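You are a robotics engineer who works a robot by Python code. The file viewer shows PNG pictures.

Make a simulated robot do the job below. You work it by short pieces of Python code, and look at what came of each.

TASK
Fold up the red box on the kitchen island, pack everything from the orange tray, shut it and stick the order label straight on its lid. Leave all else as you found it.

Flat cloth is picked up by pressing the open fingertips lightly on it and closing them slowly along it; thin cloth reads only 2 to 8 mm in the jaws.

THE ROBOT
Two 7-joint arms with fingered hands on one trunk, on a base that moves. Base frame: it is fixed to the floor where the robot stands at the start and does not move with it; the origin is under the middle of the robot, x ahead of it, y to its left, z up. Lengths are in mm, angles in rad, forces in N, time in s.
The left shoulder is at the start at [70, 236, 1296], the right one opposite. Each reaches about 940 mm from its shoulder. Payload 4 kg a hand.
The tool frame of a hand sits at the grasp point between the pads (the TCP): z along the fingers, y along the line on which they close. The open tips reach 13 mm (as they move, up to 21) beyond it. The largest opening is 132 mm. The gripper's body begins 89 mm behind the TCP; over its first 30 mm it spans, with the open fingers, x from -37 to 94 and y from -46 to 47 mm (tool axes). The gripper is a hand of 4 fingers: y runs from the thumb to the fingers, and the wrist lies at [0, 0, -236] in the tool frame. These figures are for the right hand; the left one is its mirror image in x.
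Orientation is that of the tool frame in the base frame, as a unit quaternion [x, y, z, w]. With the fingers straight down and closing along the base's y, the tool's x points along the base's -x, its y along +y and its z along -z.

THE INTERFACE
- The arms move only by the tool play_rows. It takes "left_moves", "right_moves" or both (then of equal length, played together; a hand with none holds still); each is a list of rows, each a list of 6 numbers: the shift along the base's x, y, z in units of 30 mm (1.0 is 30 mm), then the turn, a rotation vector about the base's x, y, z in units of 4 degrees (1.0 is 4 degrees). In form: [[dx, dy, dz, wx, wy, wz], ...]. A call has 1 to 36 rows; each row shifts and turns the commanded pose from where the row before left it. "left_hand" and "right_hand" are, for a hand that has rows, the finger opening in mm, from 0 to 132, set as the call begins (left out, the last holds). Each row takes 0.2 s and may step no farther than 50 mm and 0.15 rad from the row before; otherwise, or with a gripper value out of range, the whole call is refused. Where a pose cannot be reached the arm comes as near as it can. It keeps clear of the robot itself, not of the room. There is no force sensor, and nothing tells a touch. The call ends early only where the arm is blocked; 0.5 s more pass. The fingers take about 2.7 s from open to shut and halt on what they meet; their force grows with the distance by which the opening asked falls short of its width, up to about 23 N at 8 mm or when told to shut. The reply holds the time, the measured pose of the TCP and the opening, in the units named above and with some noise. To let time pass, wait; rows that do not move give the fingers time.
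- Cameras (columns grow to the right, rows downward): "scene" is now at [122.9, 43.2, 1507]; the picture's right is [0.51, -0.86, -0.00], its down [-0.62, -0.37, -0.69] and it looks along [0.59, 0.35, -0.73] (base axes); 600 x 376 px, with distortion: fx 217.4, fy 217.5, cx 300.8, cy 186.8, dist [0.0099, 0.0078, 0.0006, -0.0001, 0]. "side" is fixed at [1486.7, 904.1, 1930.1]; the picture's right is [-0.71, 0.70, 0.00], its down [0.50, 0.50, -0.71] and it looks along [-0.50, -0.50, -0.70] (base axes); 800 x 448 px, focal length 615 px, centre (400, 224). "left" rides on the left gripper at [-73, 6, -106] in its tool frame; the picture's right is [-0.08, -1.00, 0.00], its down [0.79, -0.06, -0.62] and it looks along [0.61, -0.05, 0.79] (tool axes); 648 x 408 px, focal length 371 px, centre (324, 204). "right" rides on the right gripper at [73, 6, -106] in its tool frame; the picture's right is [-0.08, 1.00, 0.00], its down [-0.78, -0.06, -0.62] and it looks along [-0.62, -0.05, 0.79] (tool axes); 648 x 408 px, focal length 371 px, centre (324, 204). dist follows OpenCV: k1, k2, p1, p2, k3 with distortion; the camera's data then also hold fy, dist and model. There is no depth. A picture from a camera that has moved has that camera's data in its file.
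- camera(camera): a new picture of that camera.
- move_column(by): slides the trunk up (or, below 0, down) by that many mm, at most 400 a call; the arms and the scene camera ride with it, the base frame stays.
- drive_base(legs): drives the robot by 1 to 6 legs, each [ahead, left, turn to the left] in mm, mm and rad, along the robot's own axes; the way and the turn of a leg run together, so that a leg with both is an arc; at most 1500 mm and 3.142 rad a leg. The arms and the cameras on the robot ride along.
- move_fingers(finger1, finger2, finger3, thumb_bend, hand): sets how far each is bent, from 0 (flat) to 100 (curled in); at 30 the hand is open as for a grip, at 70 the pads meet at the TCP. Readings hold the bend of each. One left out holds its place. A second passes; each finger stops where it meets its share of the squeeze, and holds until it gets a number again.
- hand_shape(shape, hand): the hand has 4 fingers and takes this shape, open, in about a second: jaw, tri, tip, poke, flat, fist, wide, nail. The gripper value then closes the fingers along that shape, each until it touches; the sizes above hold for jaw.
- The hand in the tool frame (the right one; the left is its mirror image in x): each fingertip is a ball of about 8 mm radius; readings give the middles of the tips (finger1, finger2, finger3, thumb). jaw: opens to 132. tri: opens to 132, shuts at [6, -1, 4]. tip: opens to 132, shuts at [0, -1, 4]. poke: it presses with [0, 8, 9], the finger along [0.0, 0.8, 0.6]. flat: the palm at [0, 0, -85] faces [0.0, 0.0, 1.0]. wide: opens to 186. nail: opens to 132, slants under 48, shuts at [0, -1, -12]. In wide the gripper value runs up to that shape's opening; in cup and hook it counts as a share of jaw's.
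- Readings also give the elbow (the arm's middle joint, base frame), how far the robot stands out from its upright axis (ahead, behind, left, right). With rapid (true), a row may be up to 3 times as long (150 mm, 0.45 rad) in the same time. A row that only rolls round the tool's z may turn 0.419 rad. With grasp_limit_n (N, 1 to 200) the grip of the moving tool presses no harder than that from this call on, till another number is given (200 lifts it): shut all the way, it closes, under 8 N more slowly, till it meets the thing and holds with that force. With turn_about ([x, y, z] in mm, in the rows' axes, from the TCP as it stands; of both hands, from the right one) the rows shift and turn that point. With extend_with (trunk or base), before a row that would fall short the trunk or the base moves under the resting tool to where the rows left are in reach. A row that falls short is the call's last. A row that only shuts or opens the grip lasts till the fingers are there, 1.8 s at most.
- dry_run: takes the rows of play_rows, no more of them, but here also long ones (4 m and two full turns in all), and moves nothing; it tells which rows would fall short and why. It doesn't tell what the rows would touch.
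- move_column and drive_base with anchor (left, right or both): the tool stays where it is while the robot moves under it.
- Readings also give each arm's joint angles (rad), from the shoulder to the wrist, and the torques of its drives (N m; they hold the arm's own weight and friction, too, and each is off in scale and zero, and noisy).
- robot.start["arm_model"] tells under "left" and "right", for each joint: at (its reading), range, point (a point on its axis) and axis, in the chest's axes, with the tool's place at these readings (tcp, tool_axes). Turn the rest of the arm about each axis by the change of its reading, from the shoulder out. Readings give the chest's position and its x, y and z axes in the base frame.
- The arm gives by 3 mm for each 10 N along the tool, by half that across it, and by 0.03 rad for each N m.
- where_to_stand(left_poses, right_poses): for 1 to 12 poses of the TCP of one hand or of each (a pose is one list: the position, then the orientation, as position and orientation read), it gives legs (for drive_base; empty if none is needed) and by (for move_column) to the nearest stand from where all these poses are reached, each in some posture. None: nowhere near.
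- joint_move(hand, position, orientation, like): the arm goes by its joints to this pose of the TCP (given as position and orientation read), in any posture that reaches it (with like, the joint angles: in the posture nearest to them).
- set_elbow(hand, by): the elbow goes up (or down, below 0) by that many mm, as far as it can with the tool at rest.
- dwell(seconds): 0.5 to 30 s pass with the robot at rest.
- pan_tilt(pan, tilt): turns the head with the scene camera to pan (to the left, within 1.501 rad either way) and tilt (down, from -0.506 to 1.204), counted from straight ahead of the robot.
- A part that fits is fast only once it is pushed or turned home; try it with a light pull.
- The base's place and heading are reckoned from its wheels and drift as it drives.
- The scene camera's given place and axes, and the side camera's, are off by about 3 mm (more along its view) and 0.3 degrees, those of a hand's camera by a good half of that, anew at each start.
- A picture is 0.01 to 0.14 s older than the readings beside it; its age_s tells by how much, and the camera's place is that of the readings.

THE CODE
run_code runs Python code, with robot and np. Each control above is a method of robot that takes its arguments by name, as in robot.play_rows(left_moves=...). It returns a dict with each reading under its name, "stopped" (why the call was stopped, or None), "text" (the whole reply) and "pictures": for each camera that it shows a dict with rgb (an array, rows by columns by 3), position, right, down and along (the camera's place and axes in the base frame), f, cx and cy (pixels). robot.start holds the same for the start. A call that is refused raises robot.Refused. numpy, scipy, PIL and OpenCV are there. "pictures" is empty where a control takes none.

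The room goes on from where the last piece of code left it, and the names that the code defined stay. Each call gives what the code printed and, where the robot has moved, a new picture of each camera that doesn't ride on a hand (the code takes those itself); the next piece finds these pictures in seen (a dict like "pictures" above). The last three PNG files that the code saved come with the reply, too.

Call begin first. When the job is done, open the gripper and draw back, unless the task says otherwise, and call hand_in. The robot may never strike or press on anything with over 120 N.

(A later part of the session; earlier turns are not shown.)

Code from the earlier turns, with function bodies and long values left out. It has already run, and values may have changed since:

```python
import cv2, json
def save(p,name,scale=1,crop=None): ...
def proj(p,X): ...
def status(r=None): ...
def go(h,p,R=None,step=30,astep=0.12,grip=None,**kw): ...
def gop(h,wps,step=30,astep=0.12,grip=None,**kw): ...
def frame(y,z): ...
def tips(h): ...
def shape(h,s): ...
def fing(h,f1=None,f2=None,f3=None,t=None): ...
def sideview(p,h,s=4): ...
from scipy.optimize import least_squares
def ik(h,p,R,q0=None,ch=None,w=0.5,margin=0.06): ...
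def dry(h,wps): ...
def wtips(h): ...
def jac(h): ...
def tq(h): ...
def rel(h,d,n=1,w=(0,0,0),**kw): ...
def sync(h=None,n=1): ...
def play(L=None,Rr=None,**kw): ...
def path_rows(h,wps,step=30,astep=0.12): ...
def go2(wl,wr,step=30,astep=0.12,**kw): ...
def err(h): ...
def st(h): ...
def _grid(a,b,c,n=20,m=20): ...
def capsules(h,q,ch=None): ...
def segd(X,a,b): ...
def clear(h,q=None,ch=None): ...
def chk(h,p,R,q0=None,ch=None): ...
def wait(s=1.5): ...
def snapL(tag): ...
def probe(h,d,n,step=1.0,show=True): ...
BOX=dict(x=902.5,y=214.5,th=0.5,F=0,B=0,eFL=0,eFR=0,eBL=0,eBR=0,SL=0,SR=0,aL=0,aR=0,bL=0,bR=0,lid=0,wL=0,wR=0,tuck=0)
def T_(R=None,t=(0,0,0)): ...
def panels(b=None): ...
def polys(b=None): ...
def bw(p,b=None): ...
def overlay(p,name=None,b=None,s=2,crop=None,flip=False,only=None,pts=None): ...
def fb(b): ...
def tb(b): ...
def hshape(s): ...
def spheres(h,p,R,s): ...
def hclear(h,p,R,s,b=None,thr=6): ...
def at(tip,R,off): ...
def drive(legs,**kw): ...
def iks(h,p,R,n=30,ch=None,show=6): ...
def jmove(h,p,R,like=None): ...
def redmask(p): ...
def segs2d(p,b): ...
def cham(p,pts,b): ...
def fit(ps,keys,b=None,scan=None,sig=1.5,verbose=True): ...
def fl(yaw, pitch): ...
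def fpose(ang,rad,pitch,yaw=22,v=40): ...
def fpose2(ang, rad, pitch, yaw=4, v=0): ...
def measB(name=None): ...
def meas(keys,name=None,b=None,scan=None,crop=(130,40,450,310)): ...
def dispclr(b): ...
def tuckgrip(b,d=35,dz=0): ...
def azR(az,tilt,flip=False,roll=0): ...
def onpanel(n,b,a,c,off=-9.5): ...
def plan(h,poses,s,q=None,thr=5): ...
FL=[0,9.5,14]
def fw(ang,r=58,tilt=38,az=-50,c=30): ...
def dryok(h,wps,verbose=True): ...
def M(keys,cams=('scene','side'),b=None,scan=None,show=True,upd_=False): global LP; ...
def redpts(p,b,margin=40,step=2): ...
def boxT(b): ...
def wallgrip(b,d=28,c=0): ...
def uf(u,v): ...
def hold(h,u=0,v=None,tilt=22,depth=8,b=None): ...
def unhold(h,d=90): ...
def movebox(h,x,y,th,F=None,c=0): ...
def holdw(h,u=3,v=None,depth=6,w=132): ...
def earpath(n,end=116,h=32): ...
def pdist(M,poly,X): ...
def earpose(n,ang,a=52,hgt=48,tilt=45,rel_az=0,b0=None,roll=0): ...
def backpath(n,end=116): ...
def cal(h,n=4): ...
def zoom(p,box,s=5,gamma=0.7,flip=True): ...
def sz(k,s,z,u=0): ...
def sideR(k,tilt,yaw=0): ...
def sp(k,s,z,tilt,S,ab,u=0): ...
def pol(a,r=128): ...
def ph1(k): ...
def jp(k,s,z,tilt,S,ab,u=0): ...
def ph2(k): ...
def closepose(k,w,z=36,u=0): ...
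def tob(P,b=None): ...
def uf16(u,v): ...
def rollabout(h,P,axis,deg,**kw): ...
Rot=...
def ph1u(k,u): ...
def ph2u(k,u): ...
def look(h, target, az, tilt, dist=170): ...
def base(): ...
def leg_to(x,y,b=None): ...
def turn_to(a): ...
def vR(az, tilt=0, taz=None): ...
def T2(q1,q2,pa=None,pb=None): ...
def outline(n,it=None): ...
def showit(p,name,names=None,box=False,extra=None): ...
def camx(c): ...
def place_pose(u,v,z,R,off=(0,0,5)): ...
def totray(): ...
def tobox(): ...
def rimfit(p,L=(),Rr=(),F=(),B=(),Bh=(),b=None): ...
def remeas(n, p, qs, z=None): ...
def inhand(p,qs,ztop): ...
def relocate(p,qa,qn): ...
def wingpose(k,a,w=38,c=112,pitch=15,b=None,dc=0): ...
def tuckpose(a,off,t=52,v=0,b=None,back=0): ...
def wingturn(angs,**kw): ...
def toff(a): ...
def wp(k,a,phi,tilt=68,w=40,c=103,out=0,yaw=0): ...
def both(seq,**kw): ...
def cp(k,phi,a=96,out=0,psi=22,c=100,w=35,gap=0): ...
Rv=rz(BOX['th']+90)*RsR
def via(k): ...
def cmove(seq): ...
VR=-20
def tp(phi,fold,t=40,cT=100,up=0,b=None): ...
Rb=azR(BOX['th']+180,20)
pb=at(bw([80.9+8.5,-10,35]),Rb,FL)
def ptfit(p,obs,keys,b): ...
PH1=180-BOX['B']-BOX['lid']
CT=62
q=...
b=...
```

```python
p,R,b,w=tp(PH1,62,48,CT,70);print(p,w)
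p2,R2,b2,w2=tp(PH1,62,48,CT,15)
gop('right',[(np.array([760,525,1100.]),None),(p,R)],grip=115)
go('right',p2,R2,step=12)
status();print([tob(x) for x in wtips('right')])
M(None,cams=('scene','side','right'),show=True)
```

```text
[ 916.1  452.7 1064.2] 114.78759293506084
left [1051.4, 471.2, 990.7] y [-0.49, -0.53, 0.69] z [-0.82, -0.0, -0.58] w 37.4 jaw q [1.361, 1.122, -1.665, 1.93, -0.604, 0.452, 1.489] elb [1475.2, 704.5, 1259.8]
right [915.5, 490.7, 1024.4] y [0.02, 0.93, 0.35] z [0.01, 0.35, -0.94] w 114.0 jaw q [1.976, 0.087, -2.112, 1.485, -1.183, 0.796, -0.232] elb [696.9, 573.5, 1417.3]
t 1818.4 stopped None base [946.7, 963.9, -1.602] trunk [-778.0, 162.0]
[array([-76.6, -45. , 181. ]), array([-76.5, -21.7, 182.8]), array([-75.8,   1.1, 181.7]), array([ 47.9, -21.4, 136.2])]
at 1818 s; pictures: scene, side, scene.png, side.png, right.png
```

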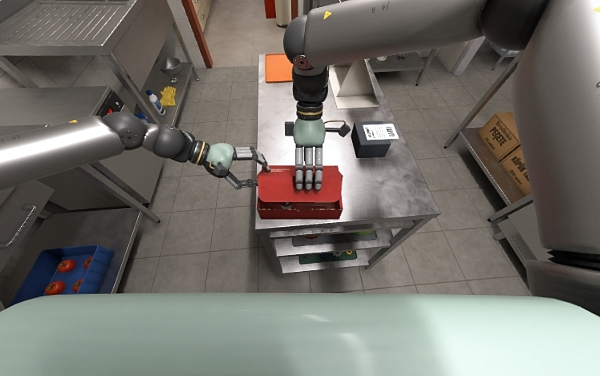

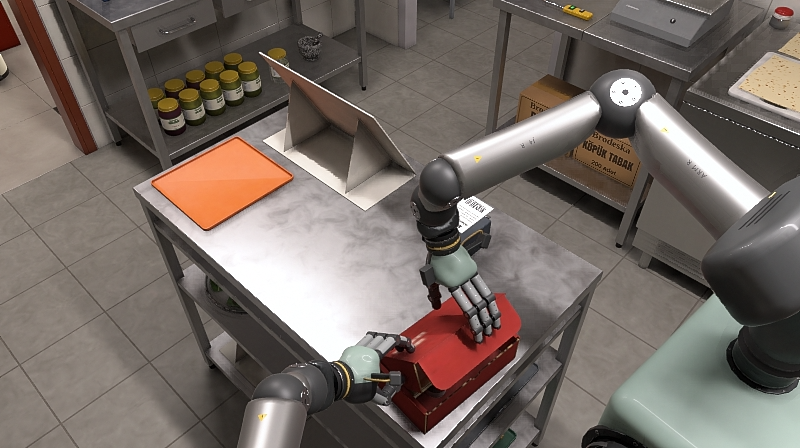

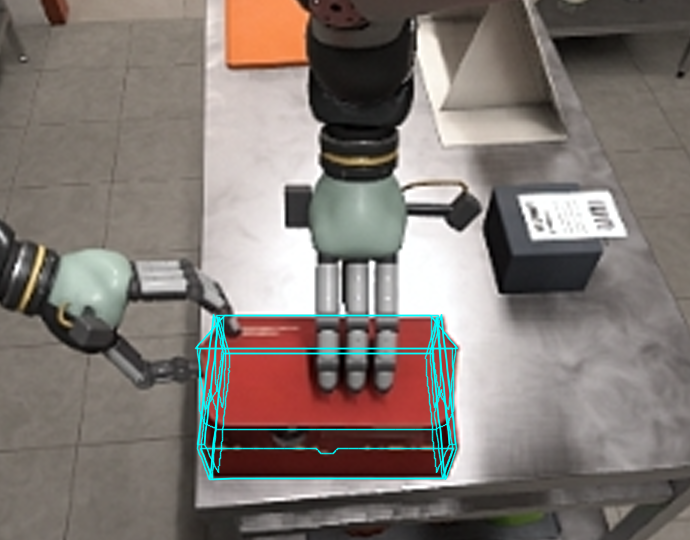

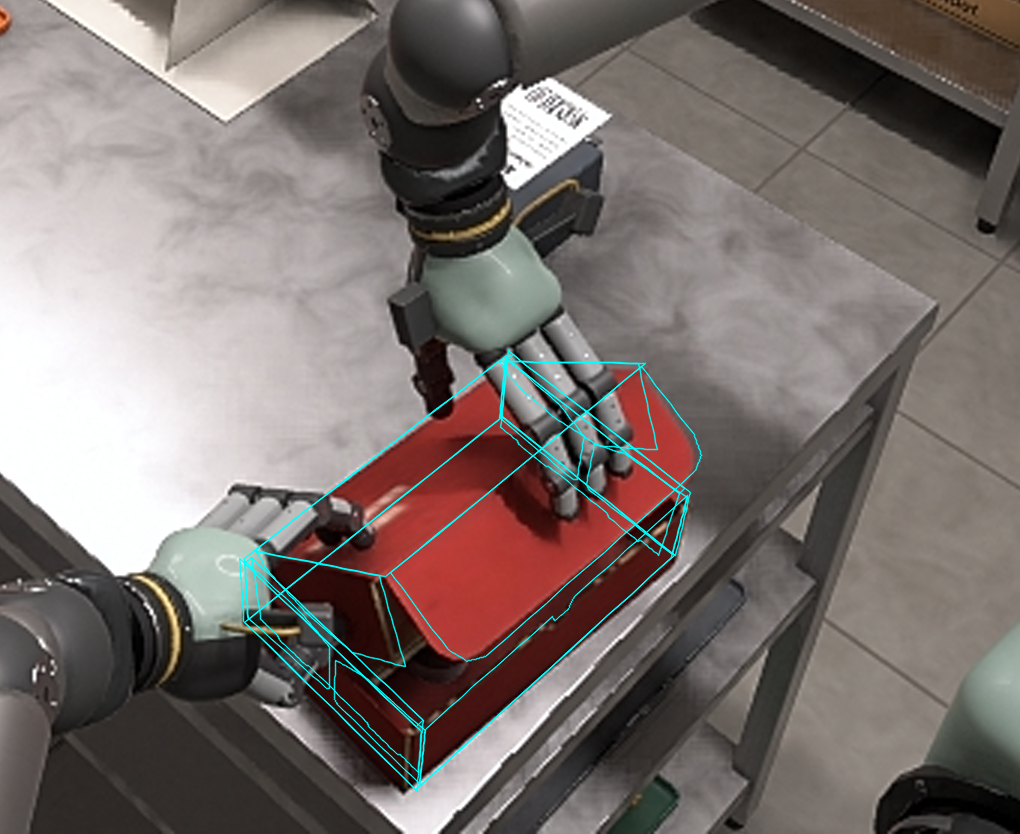

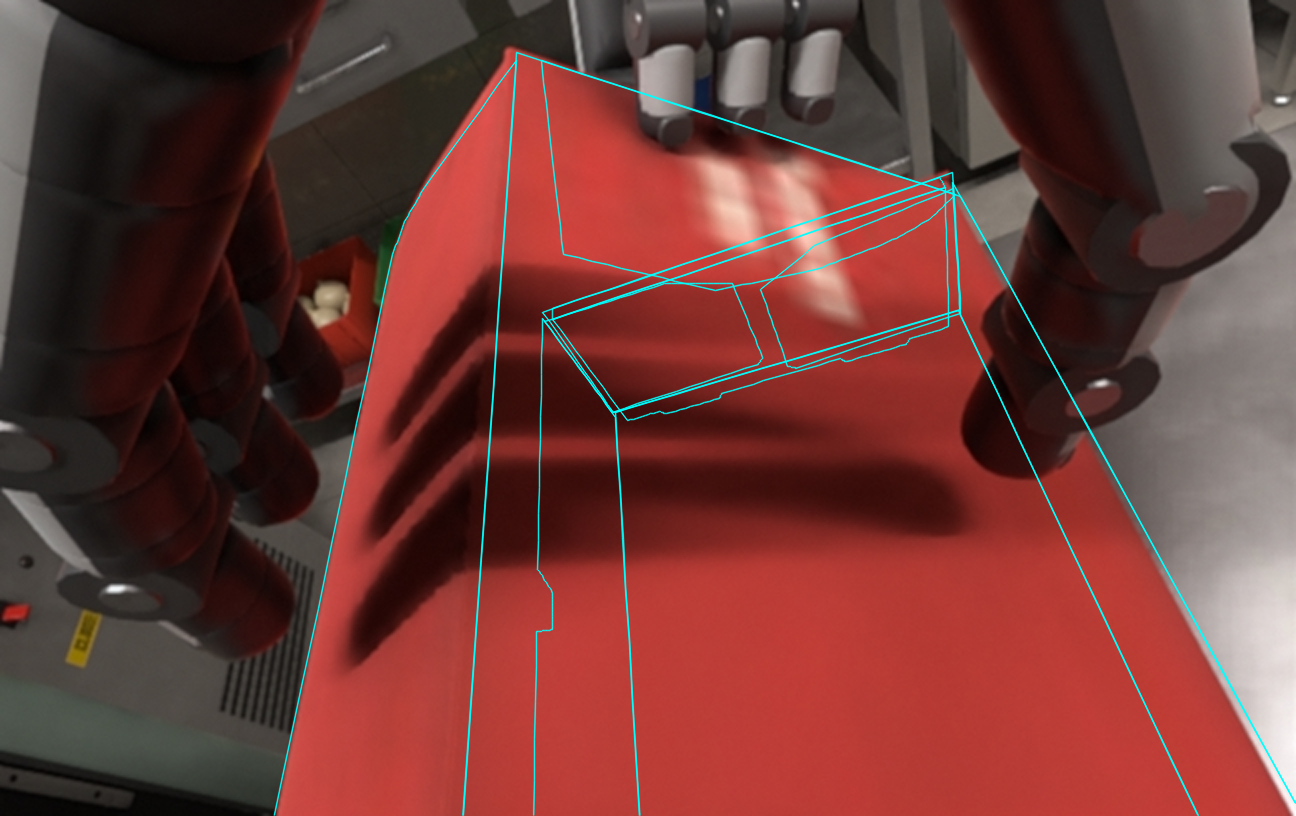

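```python
p,R,b,w=tp(PH1,66,48,CT,0)
go('right',p,R,step=6,grip=113)
print([tob(x) for x in wtips('right')])
rel('left',[25,0,8],3)
rel('left',[70,0,35],3)
pl=bw([-60,215,190]);print(pl)
for Rl in [sideR('L',20),sideR('L',10),Rv]:
    chk('left',pl,Rl);print(hclear('left',pl,Rl,[40]*4))
M(None,cams=('side','right'),show=True);status()
```

```text
[array([-84.4, -44.3, 166. ]), array([-84.8, -21.5, 167.6]), array([-84.3,   1.5, 167.7]), array([ 39.6, -20.5, 124.4])]
[1153.5  530.1 1053.7]
left [1153.5  530.1 1053.7] e 0.0 0.0 q [1.77, 1.15, -1.62, 2.19, -1.31, 0.31, 1.11] elb [1481.6  708.6 1329.7] clear sign/table (644, 248)

left [1153.5  530.1 1053.7] e 0.0 0.0 q [1.87, 1.01, -1.7, 2.21, -1.41, 0.26, 1.22] elb [1453.6  673.4 1355.6] clear sign/table (632, 253)

left [1153.5  530.1 1053.7] e 0.0 0.0 q [2.03, 0.83, -1.9, 2.21, -1.41, 0.25, -0.22] elb [1412.5  644.5 1402.5] clear sign/table (620, 255)

left [1147.4, 470.7, 1034.8] y [-0.49, -0.53, 0.69] z [-0.82, -0.01, -0.58] w 37.8 jaw q [1.445, 1.299, -1.62, 1.881, -0.78, 0.661, 1.37] elb [1504.9, 753.8, 1279.1]
right [916.0, 499.1, 1012.1] y [0.03, 0.94, 0.34] z [0.01, 0.34, -0.94] w 114.0 jaw q [1.953, 0.11, -2.093, 1.545, -1.164, 0.726, -0.182] elb [686.6, 572.1, 1413.5]
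t 1822.2 stopped None base [946.7, 963.9, -1.602] trunk [-778.0, 162.0]
at 1822 s; pictures: scene, side, side.png, right.png
```

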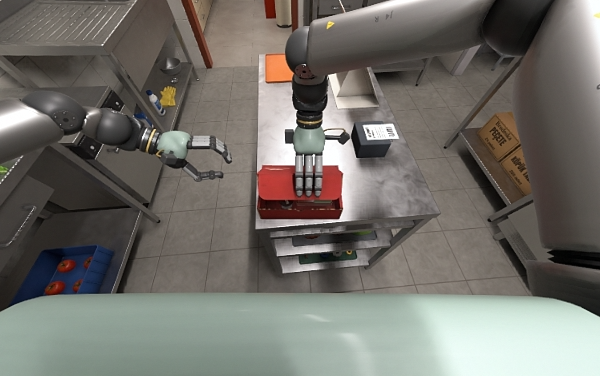

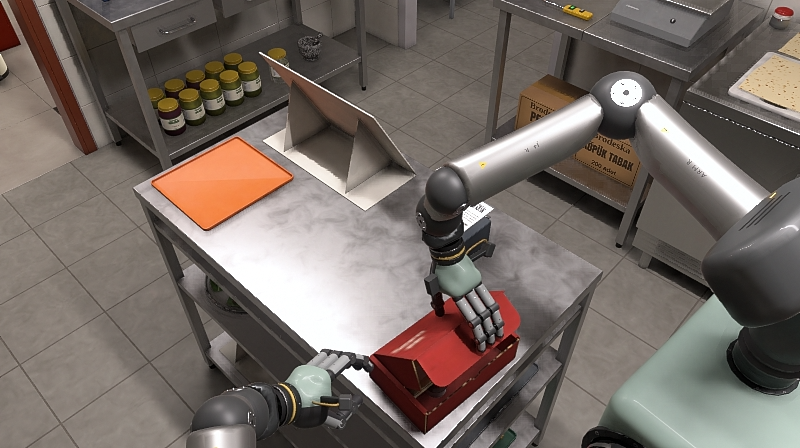

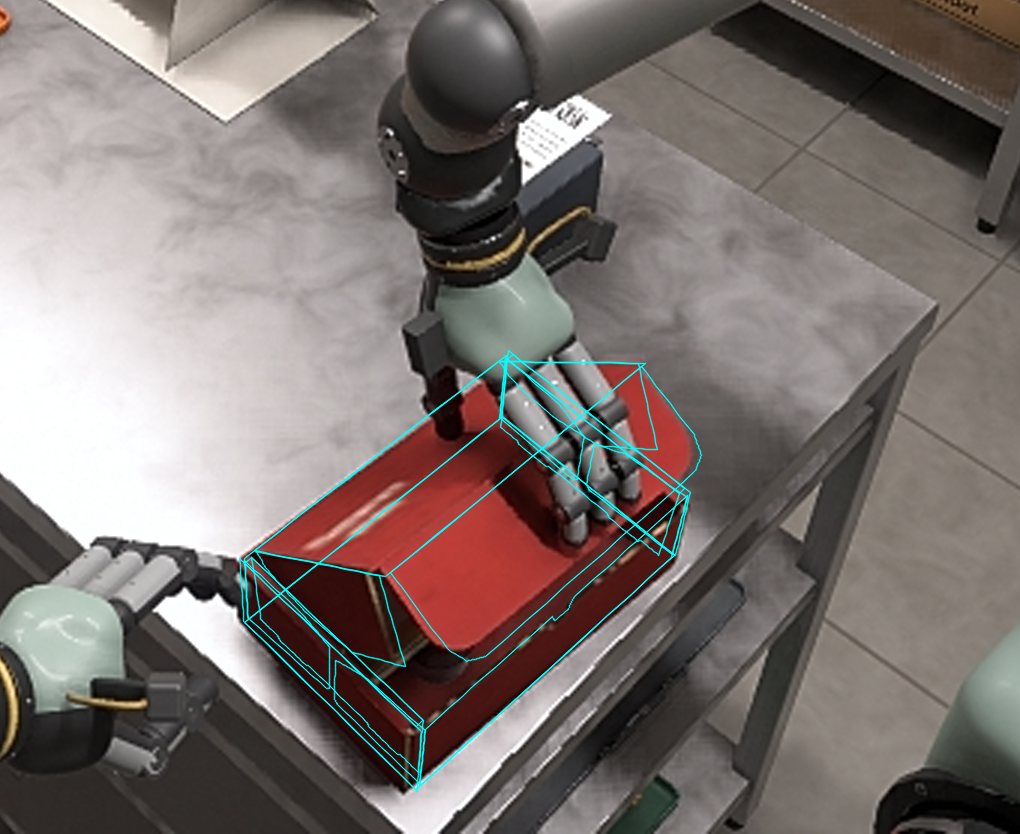

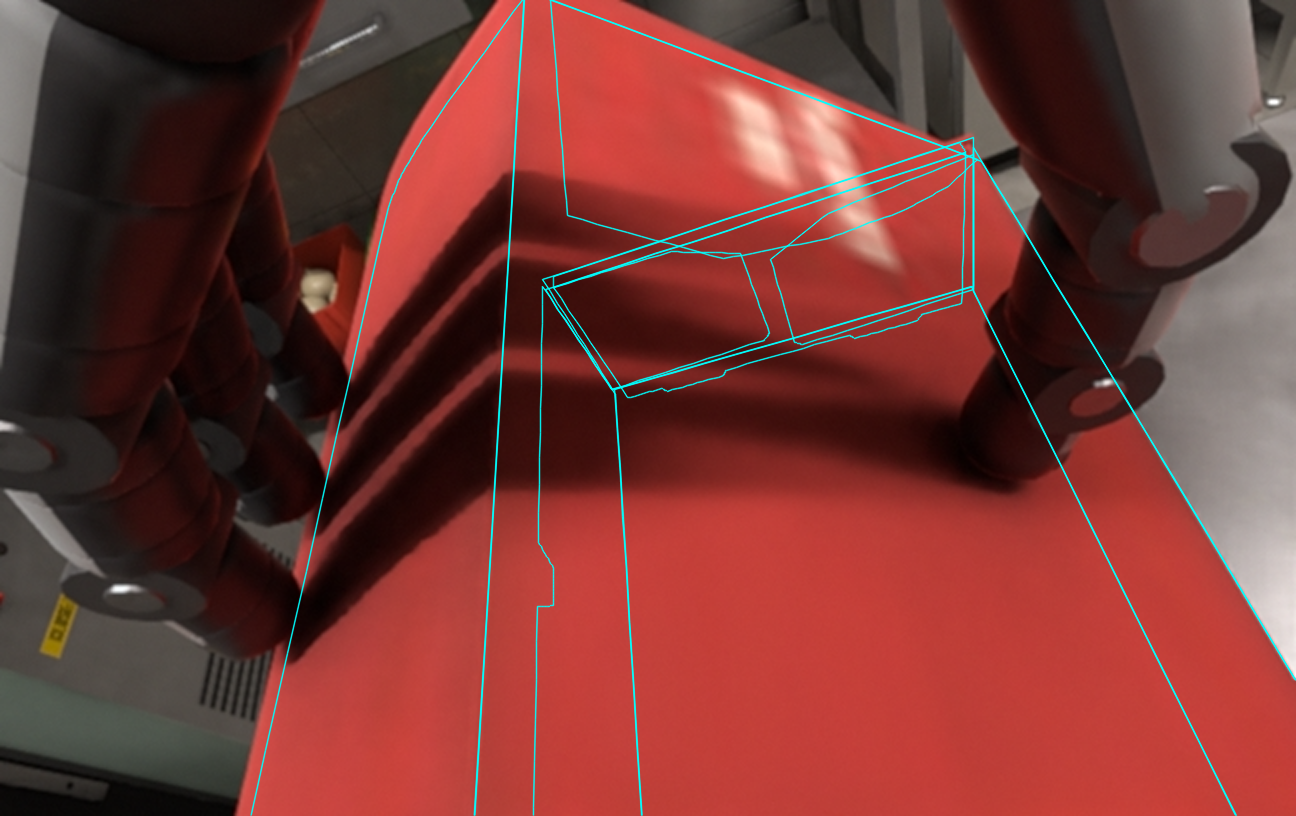

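```python
pl=bw([-72,215,165]);Rl=Rot.from_rotvec([0,np.radians(10),0])*Rv
print(np.round(Rl.as_matrix(),2));chk('left',pl,Rl);print(hclear('left',pl,Rl,[40]*4,thr=30))
go('left',pl,Rl,grip=120)
M(None,cams=('left',),show=True);status()
```

```text
[[-1.   0.  -0.2]
 [ 0.   1.   0. ]
 [ 0.2 -0.  -1. ]]
left [1153.8  542.1 1028.7] e 0.0 0.0 q [1.83, 1.03, -1.74, 2.25, -1.36, 0.19, -0.33] elb [1458.5  677.1 1345. ] clear sign/table (640, 228)

left [1153.3, 543.2, 1031.1] y [0.03, 1.0, -0.01] z [-0.18, -0.01, -0.98] w 118.5 jaw q [1.99, 1.023, -1.918, 2.281, -1.267, 0.215, -0.302] elb [1455.6, 684.8, 1371.3]
right [915.9, 498.7, 1012.1] y [0.03, 0.94, 0.33] z [0.01, 0.33, -0.94] w 113.7 jaw q [1.955, 0.11, -2.091, 1.545, -1.166, 0.726, -0.182] elb [686.6, 572.1, 1413.5]
t 1826.3 stopped None base [946.7, 963.9, -1.602] trunk [-778.0, 162.0]
at 1826 s; pictures: scene, side, left.png
```

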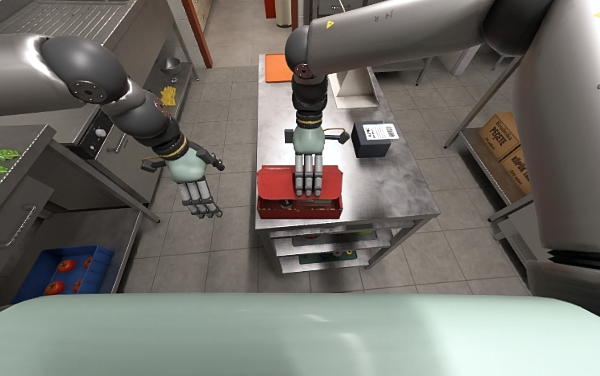

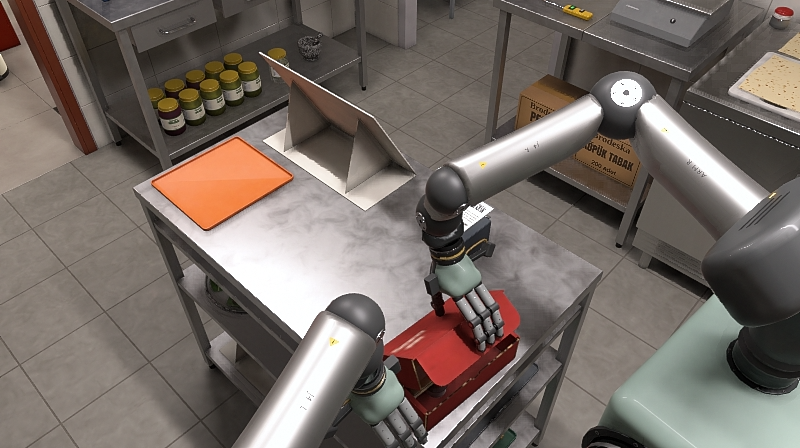

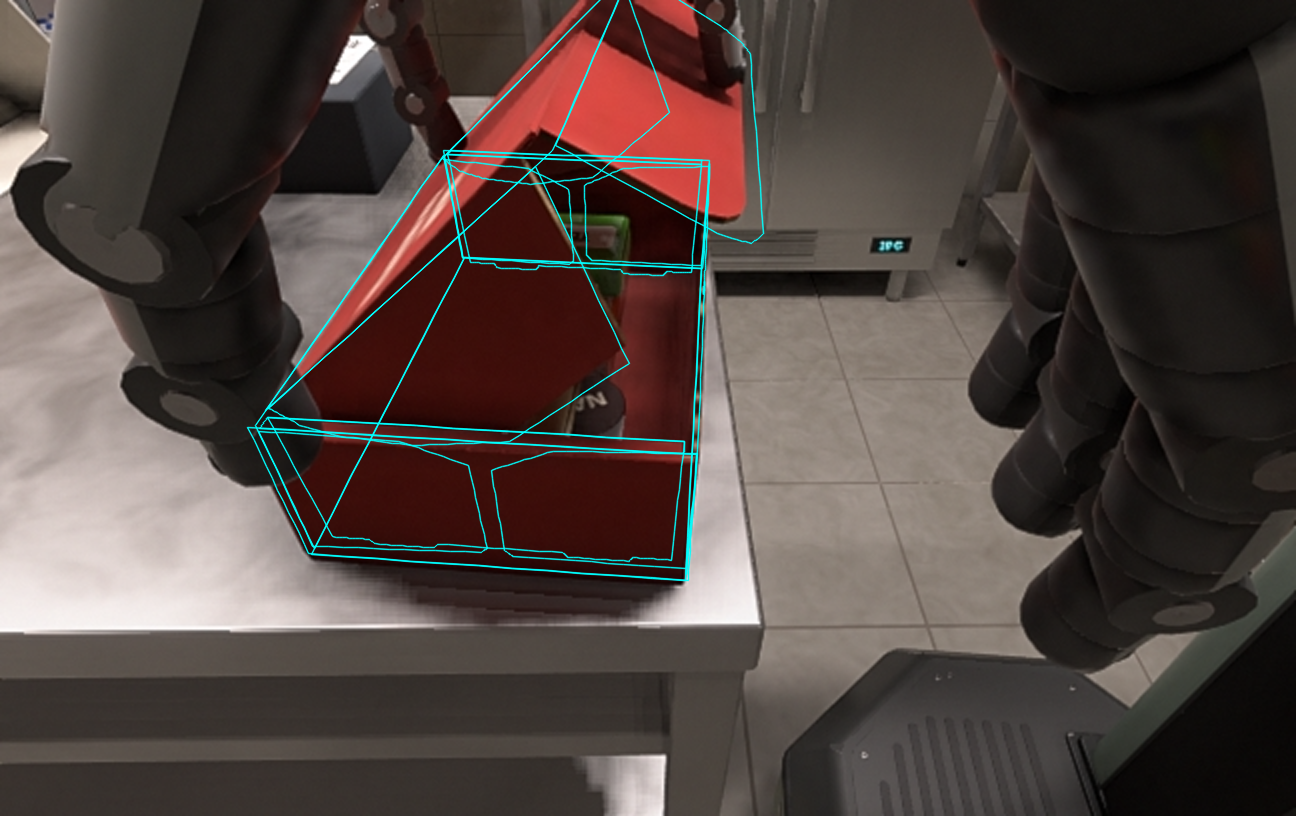

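```python
for a in [(PH1,76,46),(PH1,87,44),(PH1-1,97,42),(PH1-3,107,40)]:
    p,R,b,w=tp(*a,CT,0);go('right',p,R,step=6,grip=float(w))
print([tob(x) for x in wtips('right')],w)
M(None,cams=('left','right'),b=b,show=True);status()
```

```text
[array([-73.2, -43.7, 140.8]), array([-72.6, -20.9, 140.9]), array([-73.7,   2.7, 140.1]), array([ 36.1, -20.8, 123.9])] 85.70141895993785
left [1153.4, 543.5, 1031.1] y [0.02, 1.0, -0.01] z [-0.18, -0.0, -0.98] w 118.5 jaw q [1.988, 1.023, -1.918, 2.278, -1.267, 0.216, -0.302] elb [1456.5, 684.6, 1372.0]
right [916.7, 493.3, 997.4] y [0.03, 0.99, 0.17] z [0.01, 0.17, -0.99] w 96.7 jaw q [1.957, 0.162, -2.059, 1.691, -1.112, 0.492, -0.065] elb [672.5, 572.9, 1415.1]
t 1829.4 stopped None base [946.7, 963.9, -1.602] trunk [-778.0, 162.0]
at 1830 s; pictures: scene, side, left.png, right.png
```

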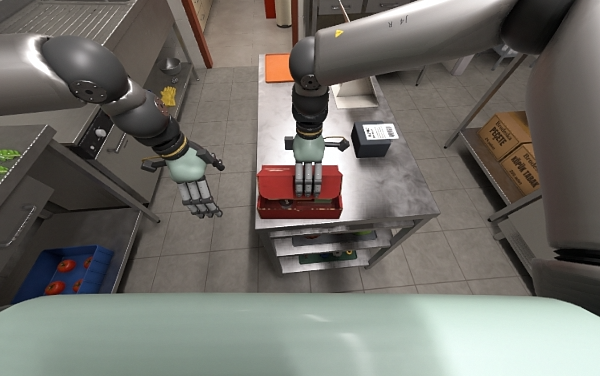

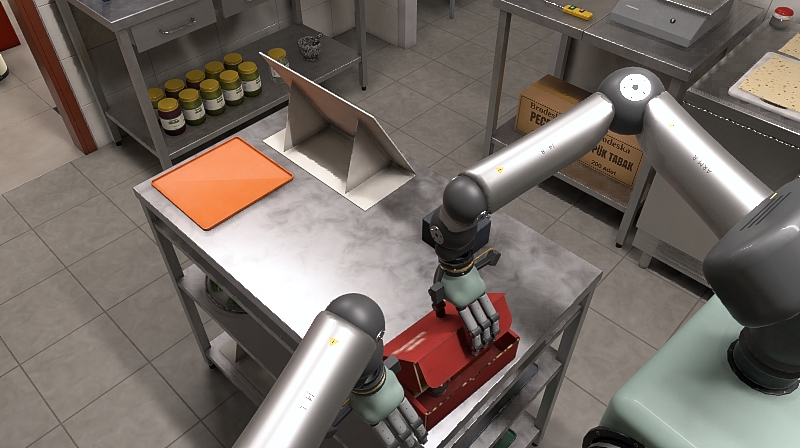

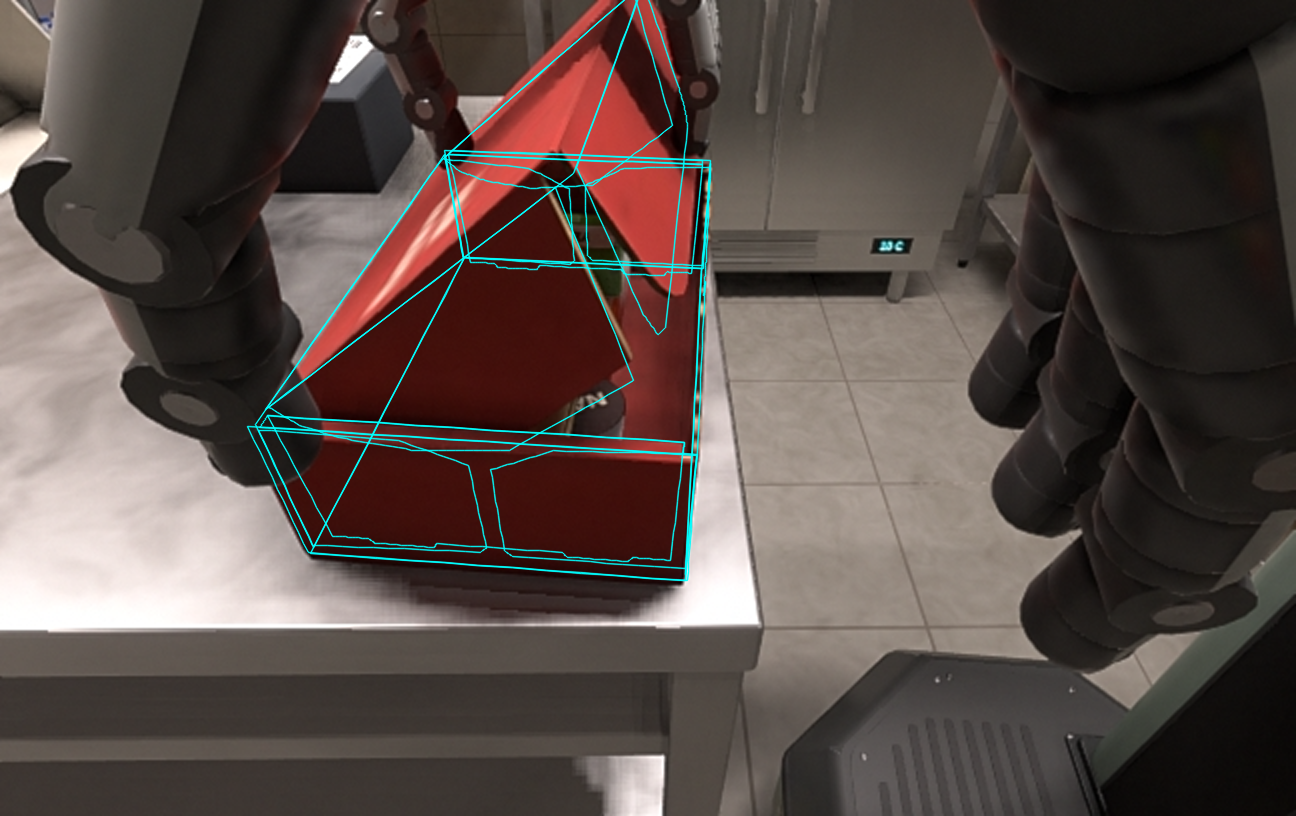

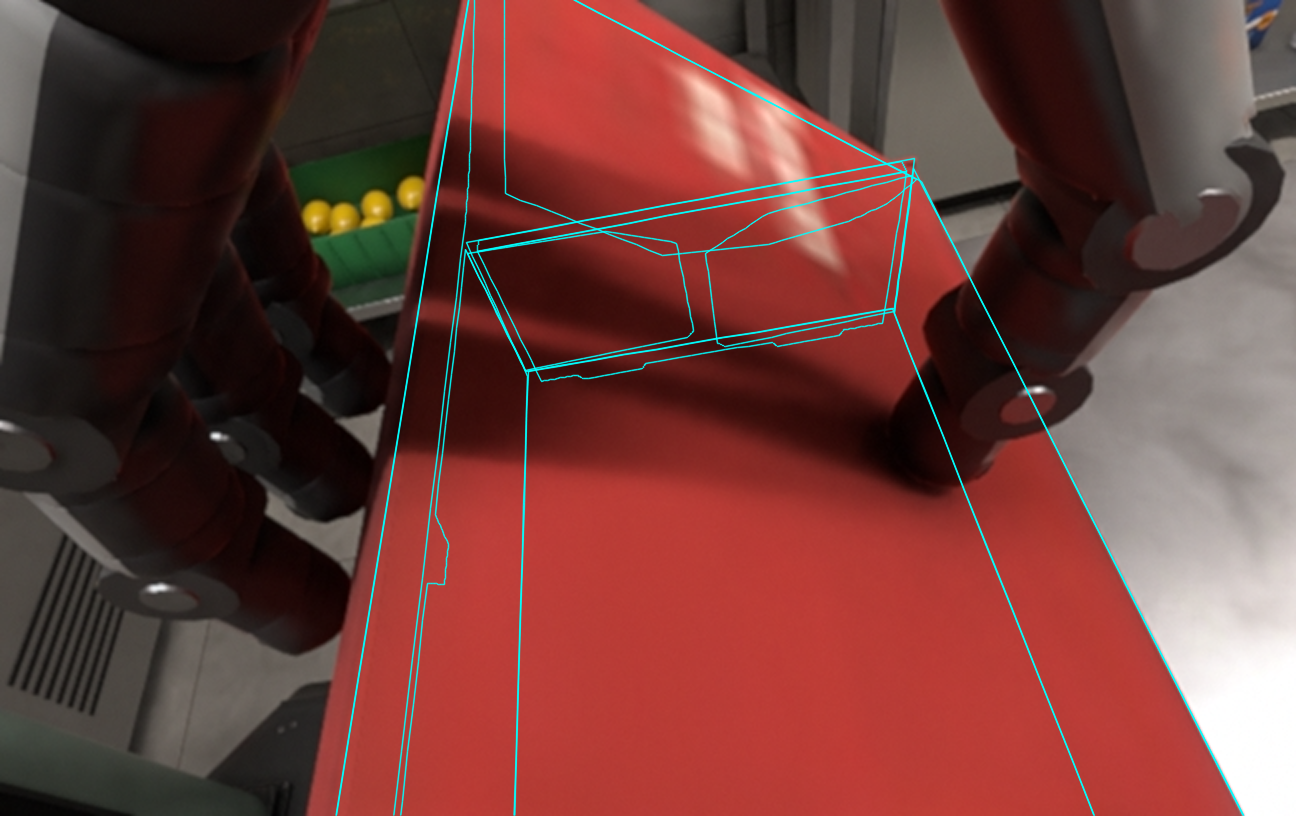

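```python
wps=[tp(ph,107,40,CT,0)[:2] for ph in (36,33,30)]
gop('right',wps,step=6)
p,R,b,w=tp(30,107,40,CT,0)
print([tob(x) for x in wtips('right')],w,err('right') if callable(err) else '')
M(None,cams=('left','right'),b=b,show=True);status()
```

```text
[array([-75.6, -44.7, 117.1]), array([-75.3, -21.5, 118. ]), array([-75.3,   1.9, 117.4]), array([ 29.7, -20.9, 118.2])] 85.70141895993783 [-1.6 -0.1  3.2 -0.2 -0.2  0.2]
left [1153.3, 543.5, 1031.0] y [0.02, 1.0, -0.01] z [-0.18, -0.0, -0.98] w 118.5 jaw q [1.983, 1.023, -1.922, 2.276, -1.262, 0.209, -0.304] elb [1454.7, 682.5, 1372.3]
right [915.9, 499.2, 983.2] y [0.03, 1.0, 0.01] z [0.0, 0.01, -1.0] w 89.7 jaw q [1.962, 0.182, -2.061, 1.852, -1.065, 0.265, 0.066] elb [668.0, 571.3, 1420.0]
t 1830.9 stopped None base [946.7, 963.9, -1.602] trunk [-778.0, 162.0]
at 1831 s; pictures: scene, side, left.png, right.png
```

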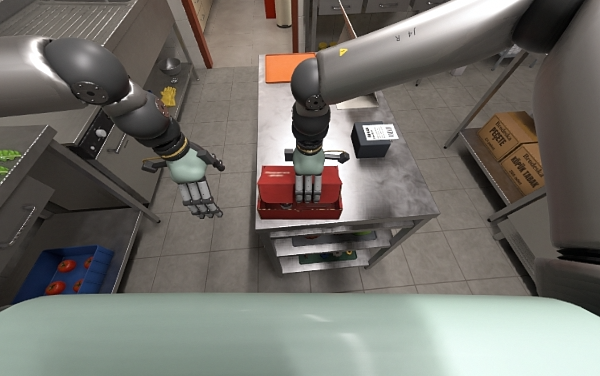

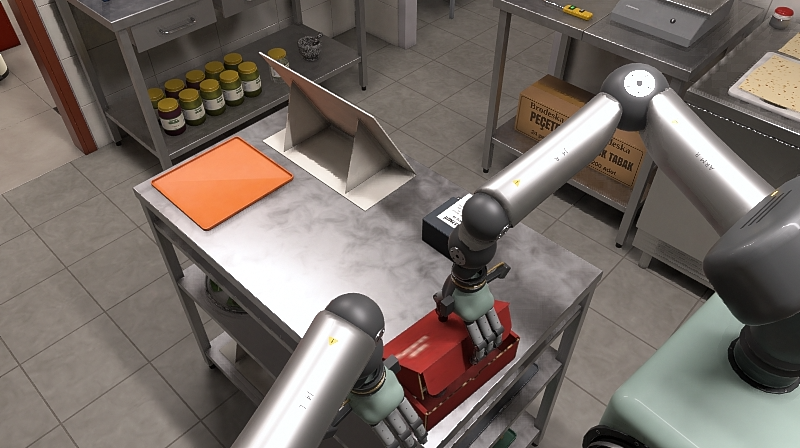

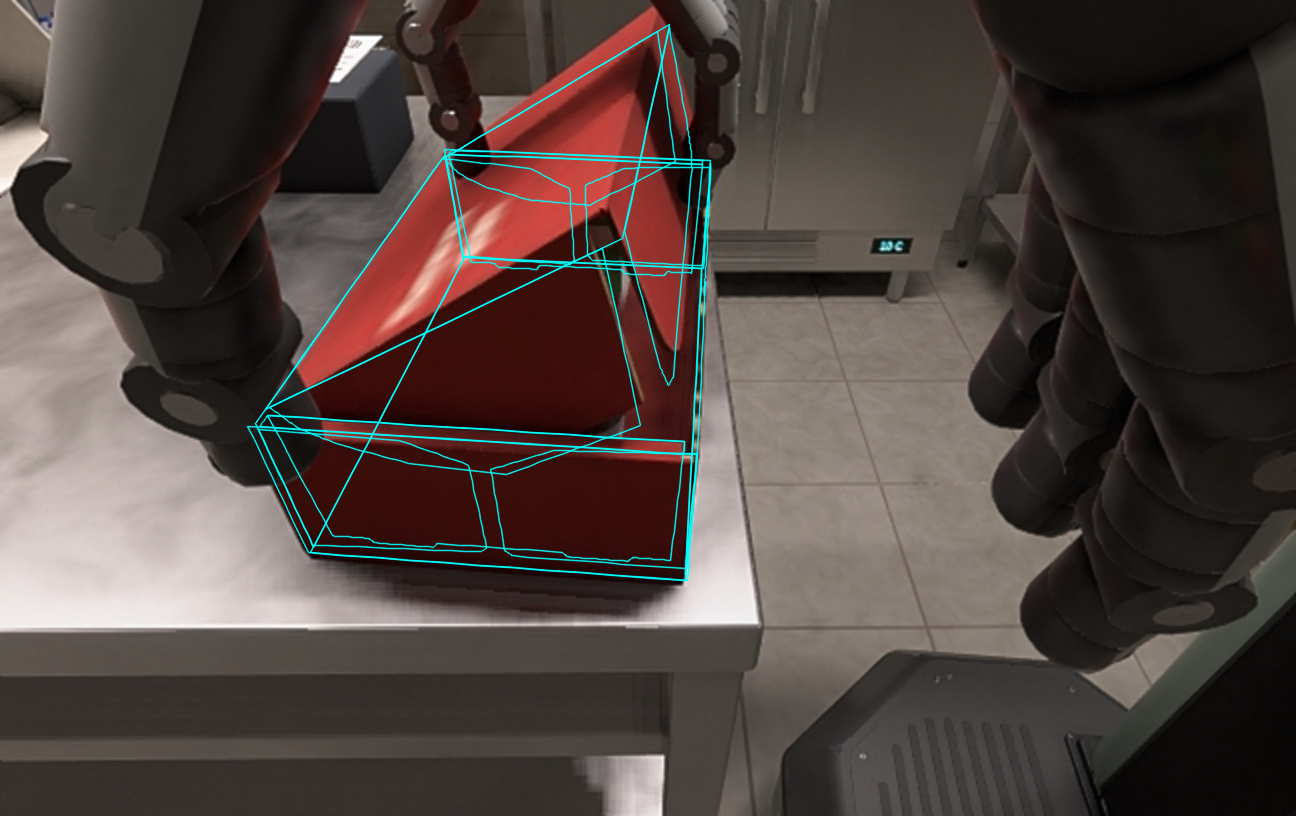

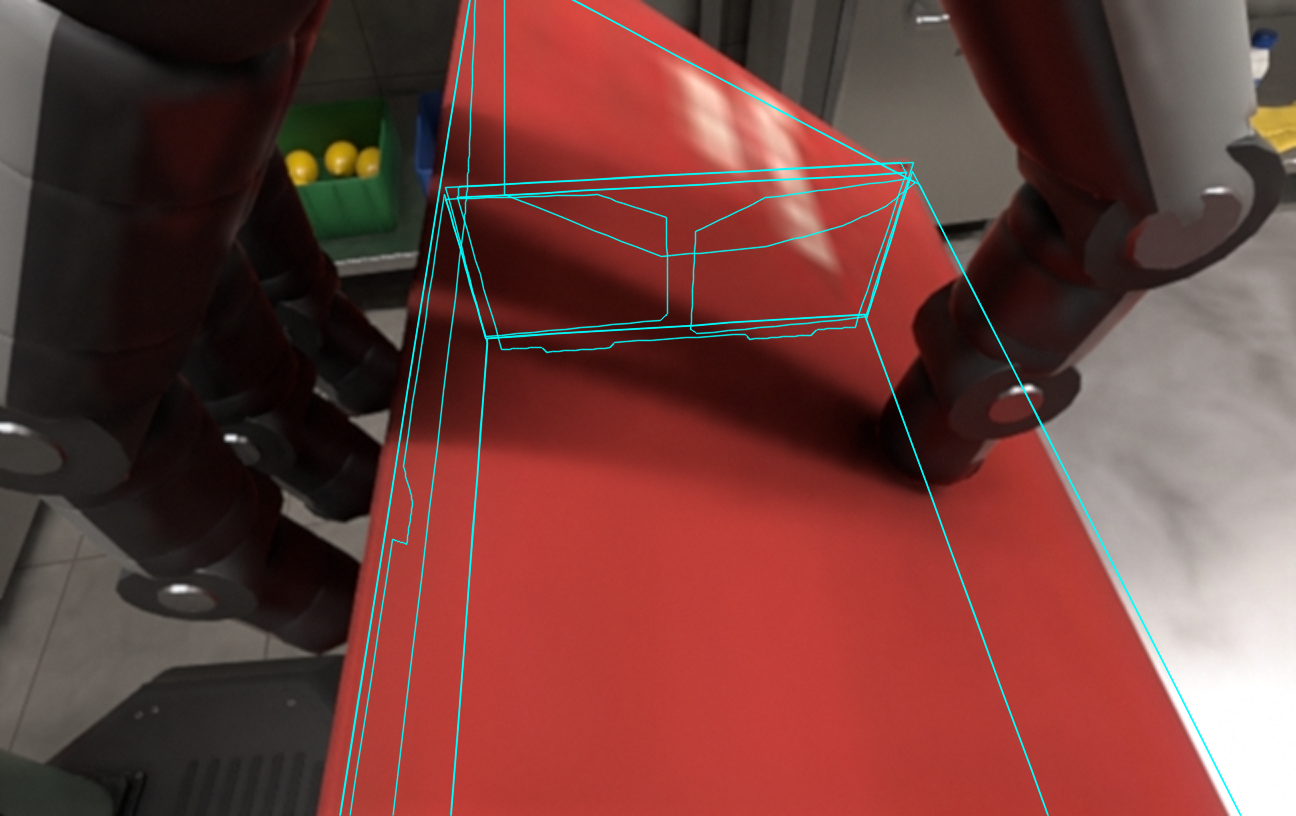

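```python
seq=[(27,107,38,CT,-2),(24,107,36,CT,-3.5),(20,107,34,CT,-4)]
for a in seq: print(tp(*a)[3])
gop('right',[tp(*a)[:2] for a in seq],step=5)
p,R,b,w=tp(*seq[-1])
print([tob(x) for x in wtips('right')],w,err('right'))
M(None,cams=('left','scene'),b=b,show=True);status()
```

```text
85.29581049506527
84.92747270462004
84.59680701117446
[array([-80.9, -43.2,  93.9]), array([-79.9, -20.2,  94.3]), array([-80.9,   3. ,  94. ]), array([ 22.8, -21.1, 107.3])] 84.59680701117446 [-0.6  0.1  4.9 -0.3 -0.4  0. ]
left [1153.1, 543.3, 1031.1] y [0.02, 1.0, -0.01] z [-0.18, -0.0, -0.98] w 118.5 jaw q [1.983, 1.023, -1.922, 2.276, -1.262, 0.209, -0.304] elb [1454.7, 682.5, 1372.3]
right [917.1, 506.5, 965.9] y [0.03, 0.99, -0.11] z [0.0, -0.11, -0.99] w 87.2 jaw q [1.944, 0.176, -2.073, 1.96, -1.049, 0.072, 0.168] elb [666.1, 576.1, 1412.0]
t 1832.8 stopped None base [946.7, 963.9, -1.602] trunk [-778.0, 162.0]
at 1833 s; pictures: scene, side, left.png, scene.png
```

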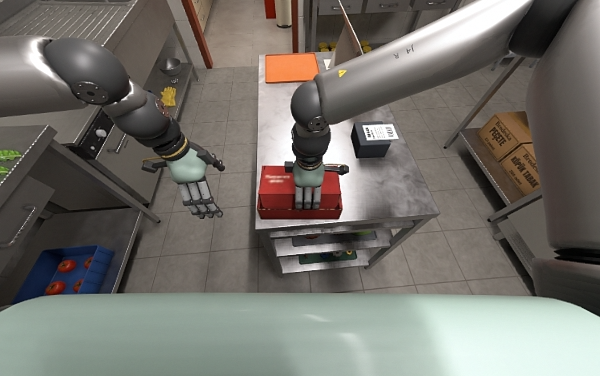

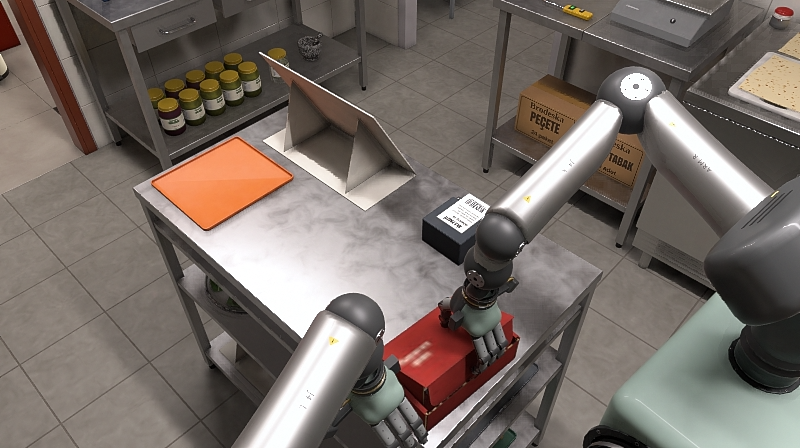

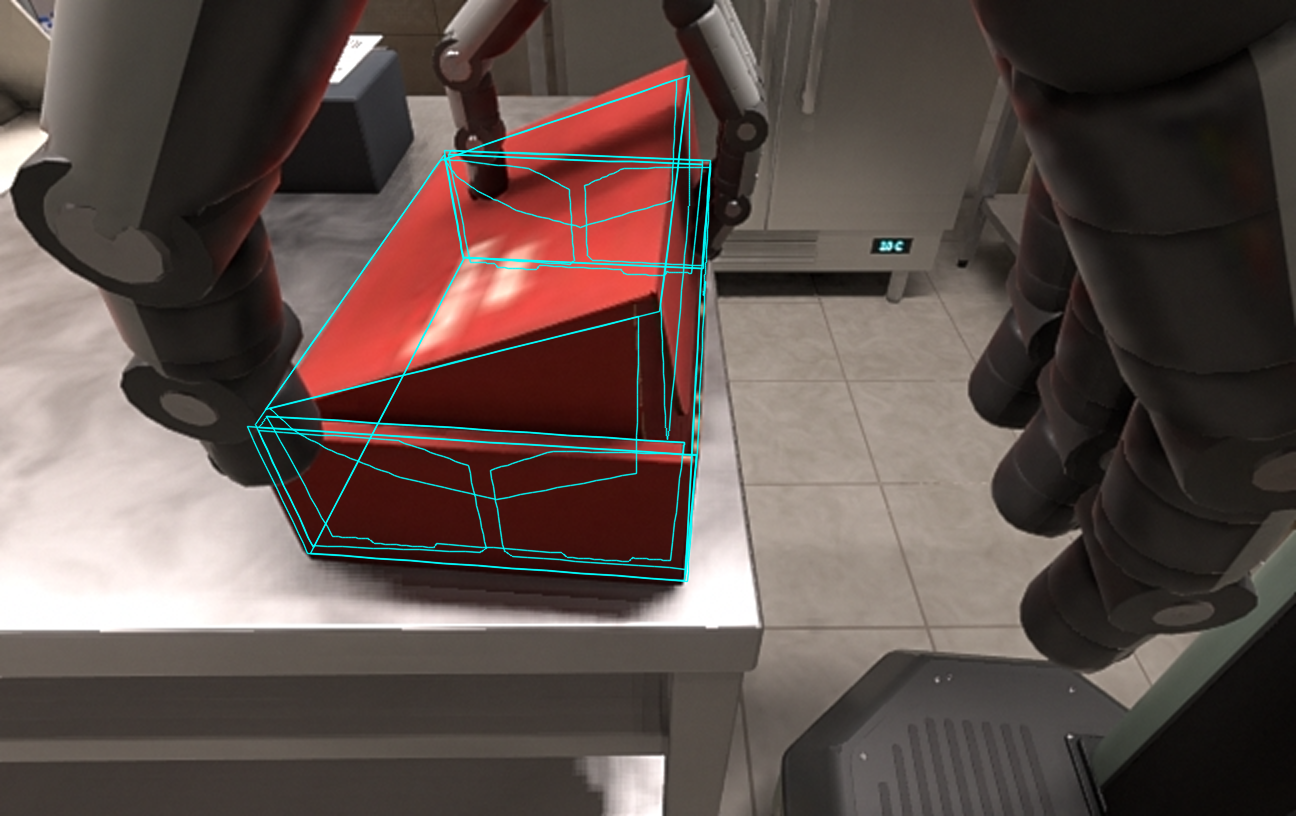

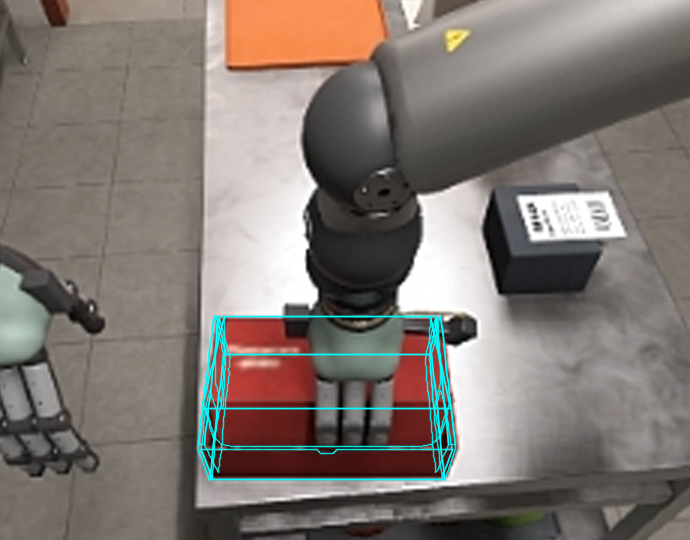

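```python
p=LP['left'];im=p['rgb'][::-1,::-1]
c=im[60:260,270:400].astype(float)
c=np.clip((c/255)**0.6*255,0,255).astype(np.uint8)
save(cv2.resize(c,None,fx=6,fy=6,interpolation=cv2.INTER_CUBIC),'z1.png')
ps=camx('side');c=ps['rgb'][290:440,380:540].astype(float);c=np.clip((c/255)**0.7*255,0,255).astype(np.uint8)
save(cv2.resize(c,None,fx=7,fy=7,interpolation=cv2.INTER_CUBIC),'z2.png')
ps=camx('scene');c=ps['rgb'][160:230,250:350].astype(float);c=np.clip((c/255)**0.7*255,0,255).astype(np.uint8)
save(cv2.resize(c,None,fx=10,fy=10,interpolation=cv2.INTER_CUBIC),'z3.png')
print(tq('right') if callable(tq) else '')
```

```text
[14.7  0.3  5.7 -1.4  0.2  0.3  0.1]
at 1833 s; pictures: z1.png, z2.png, z3.png
```

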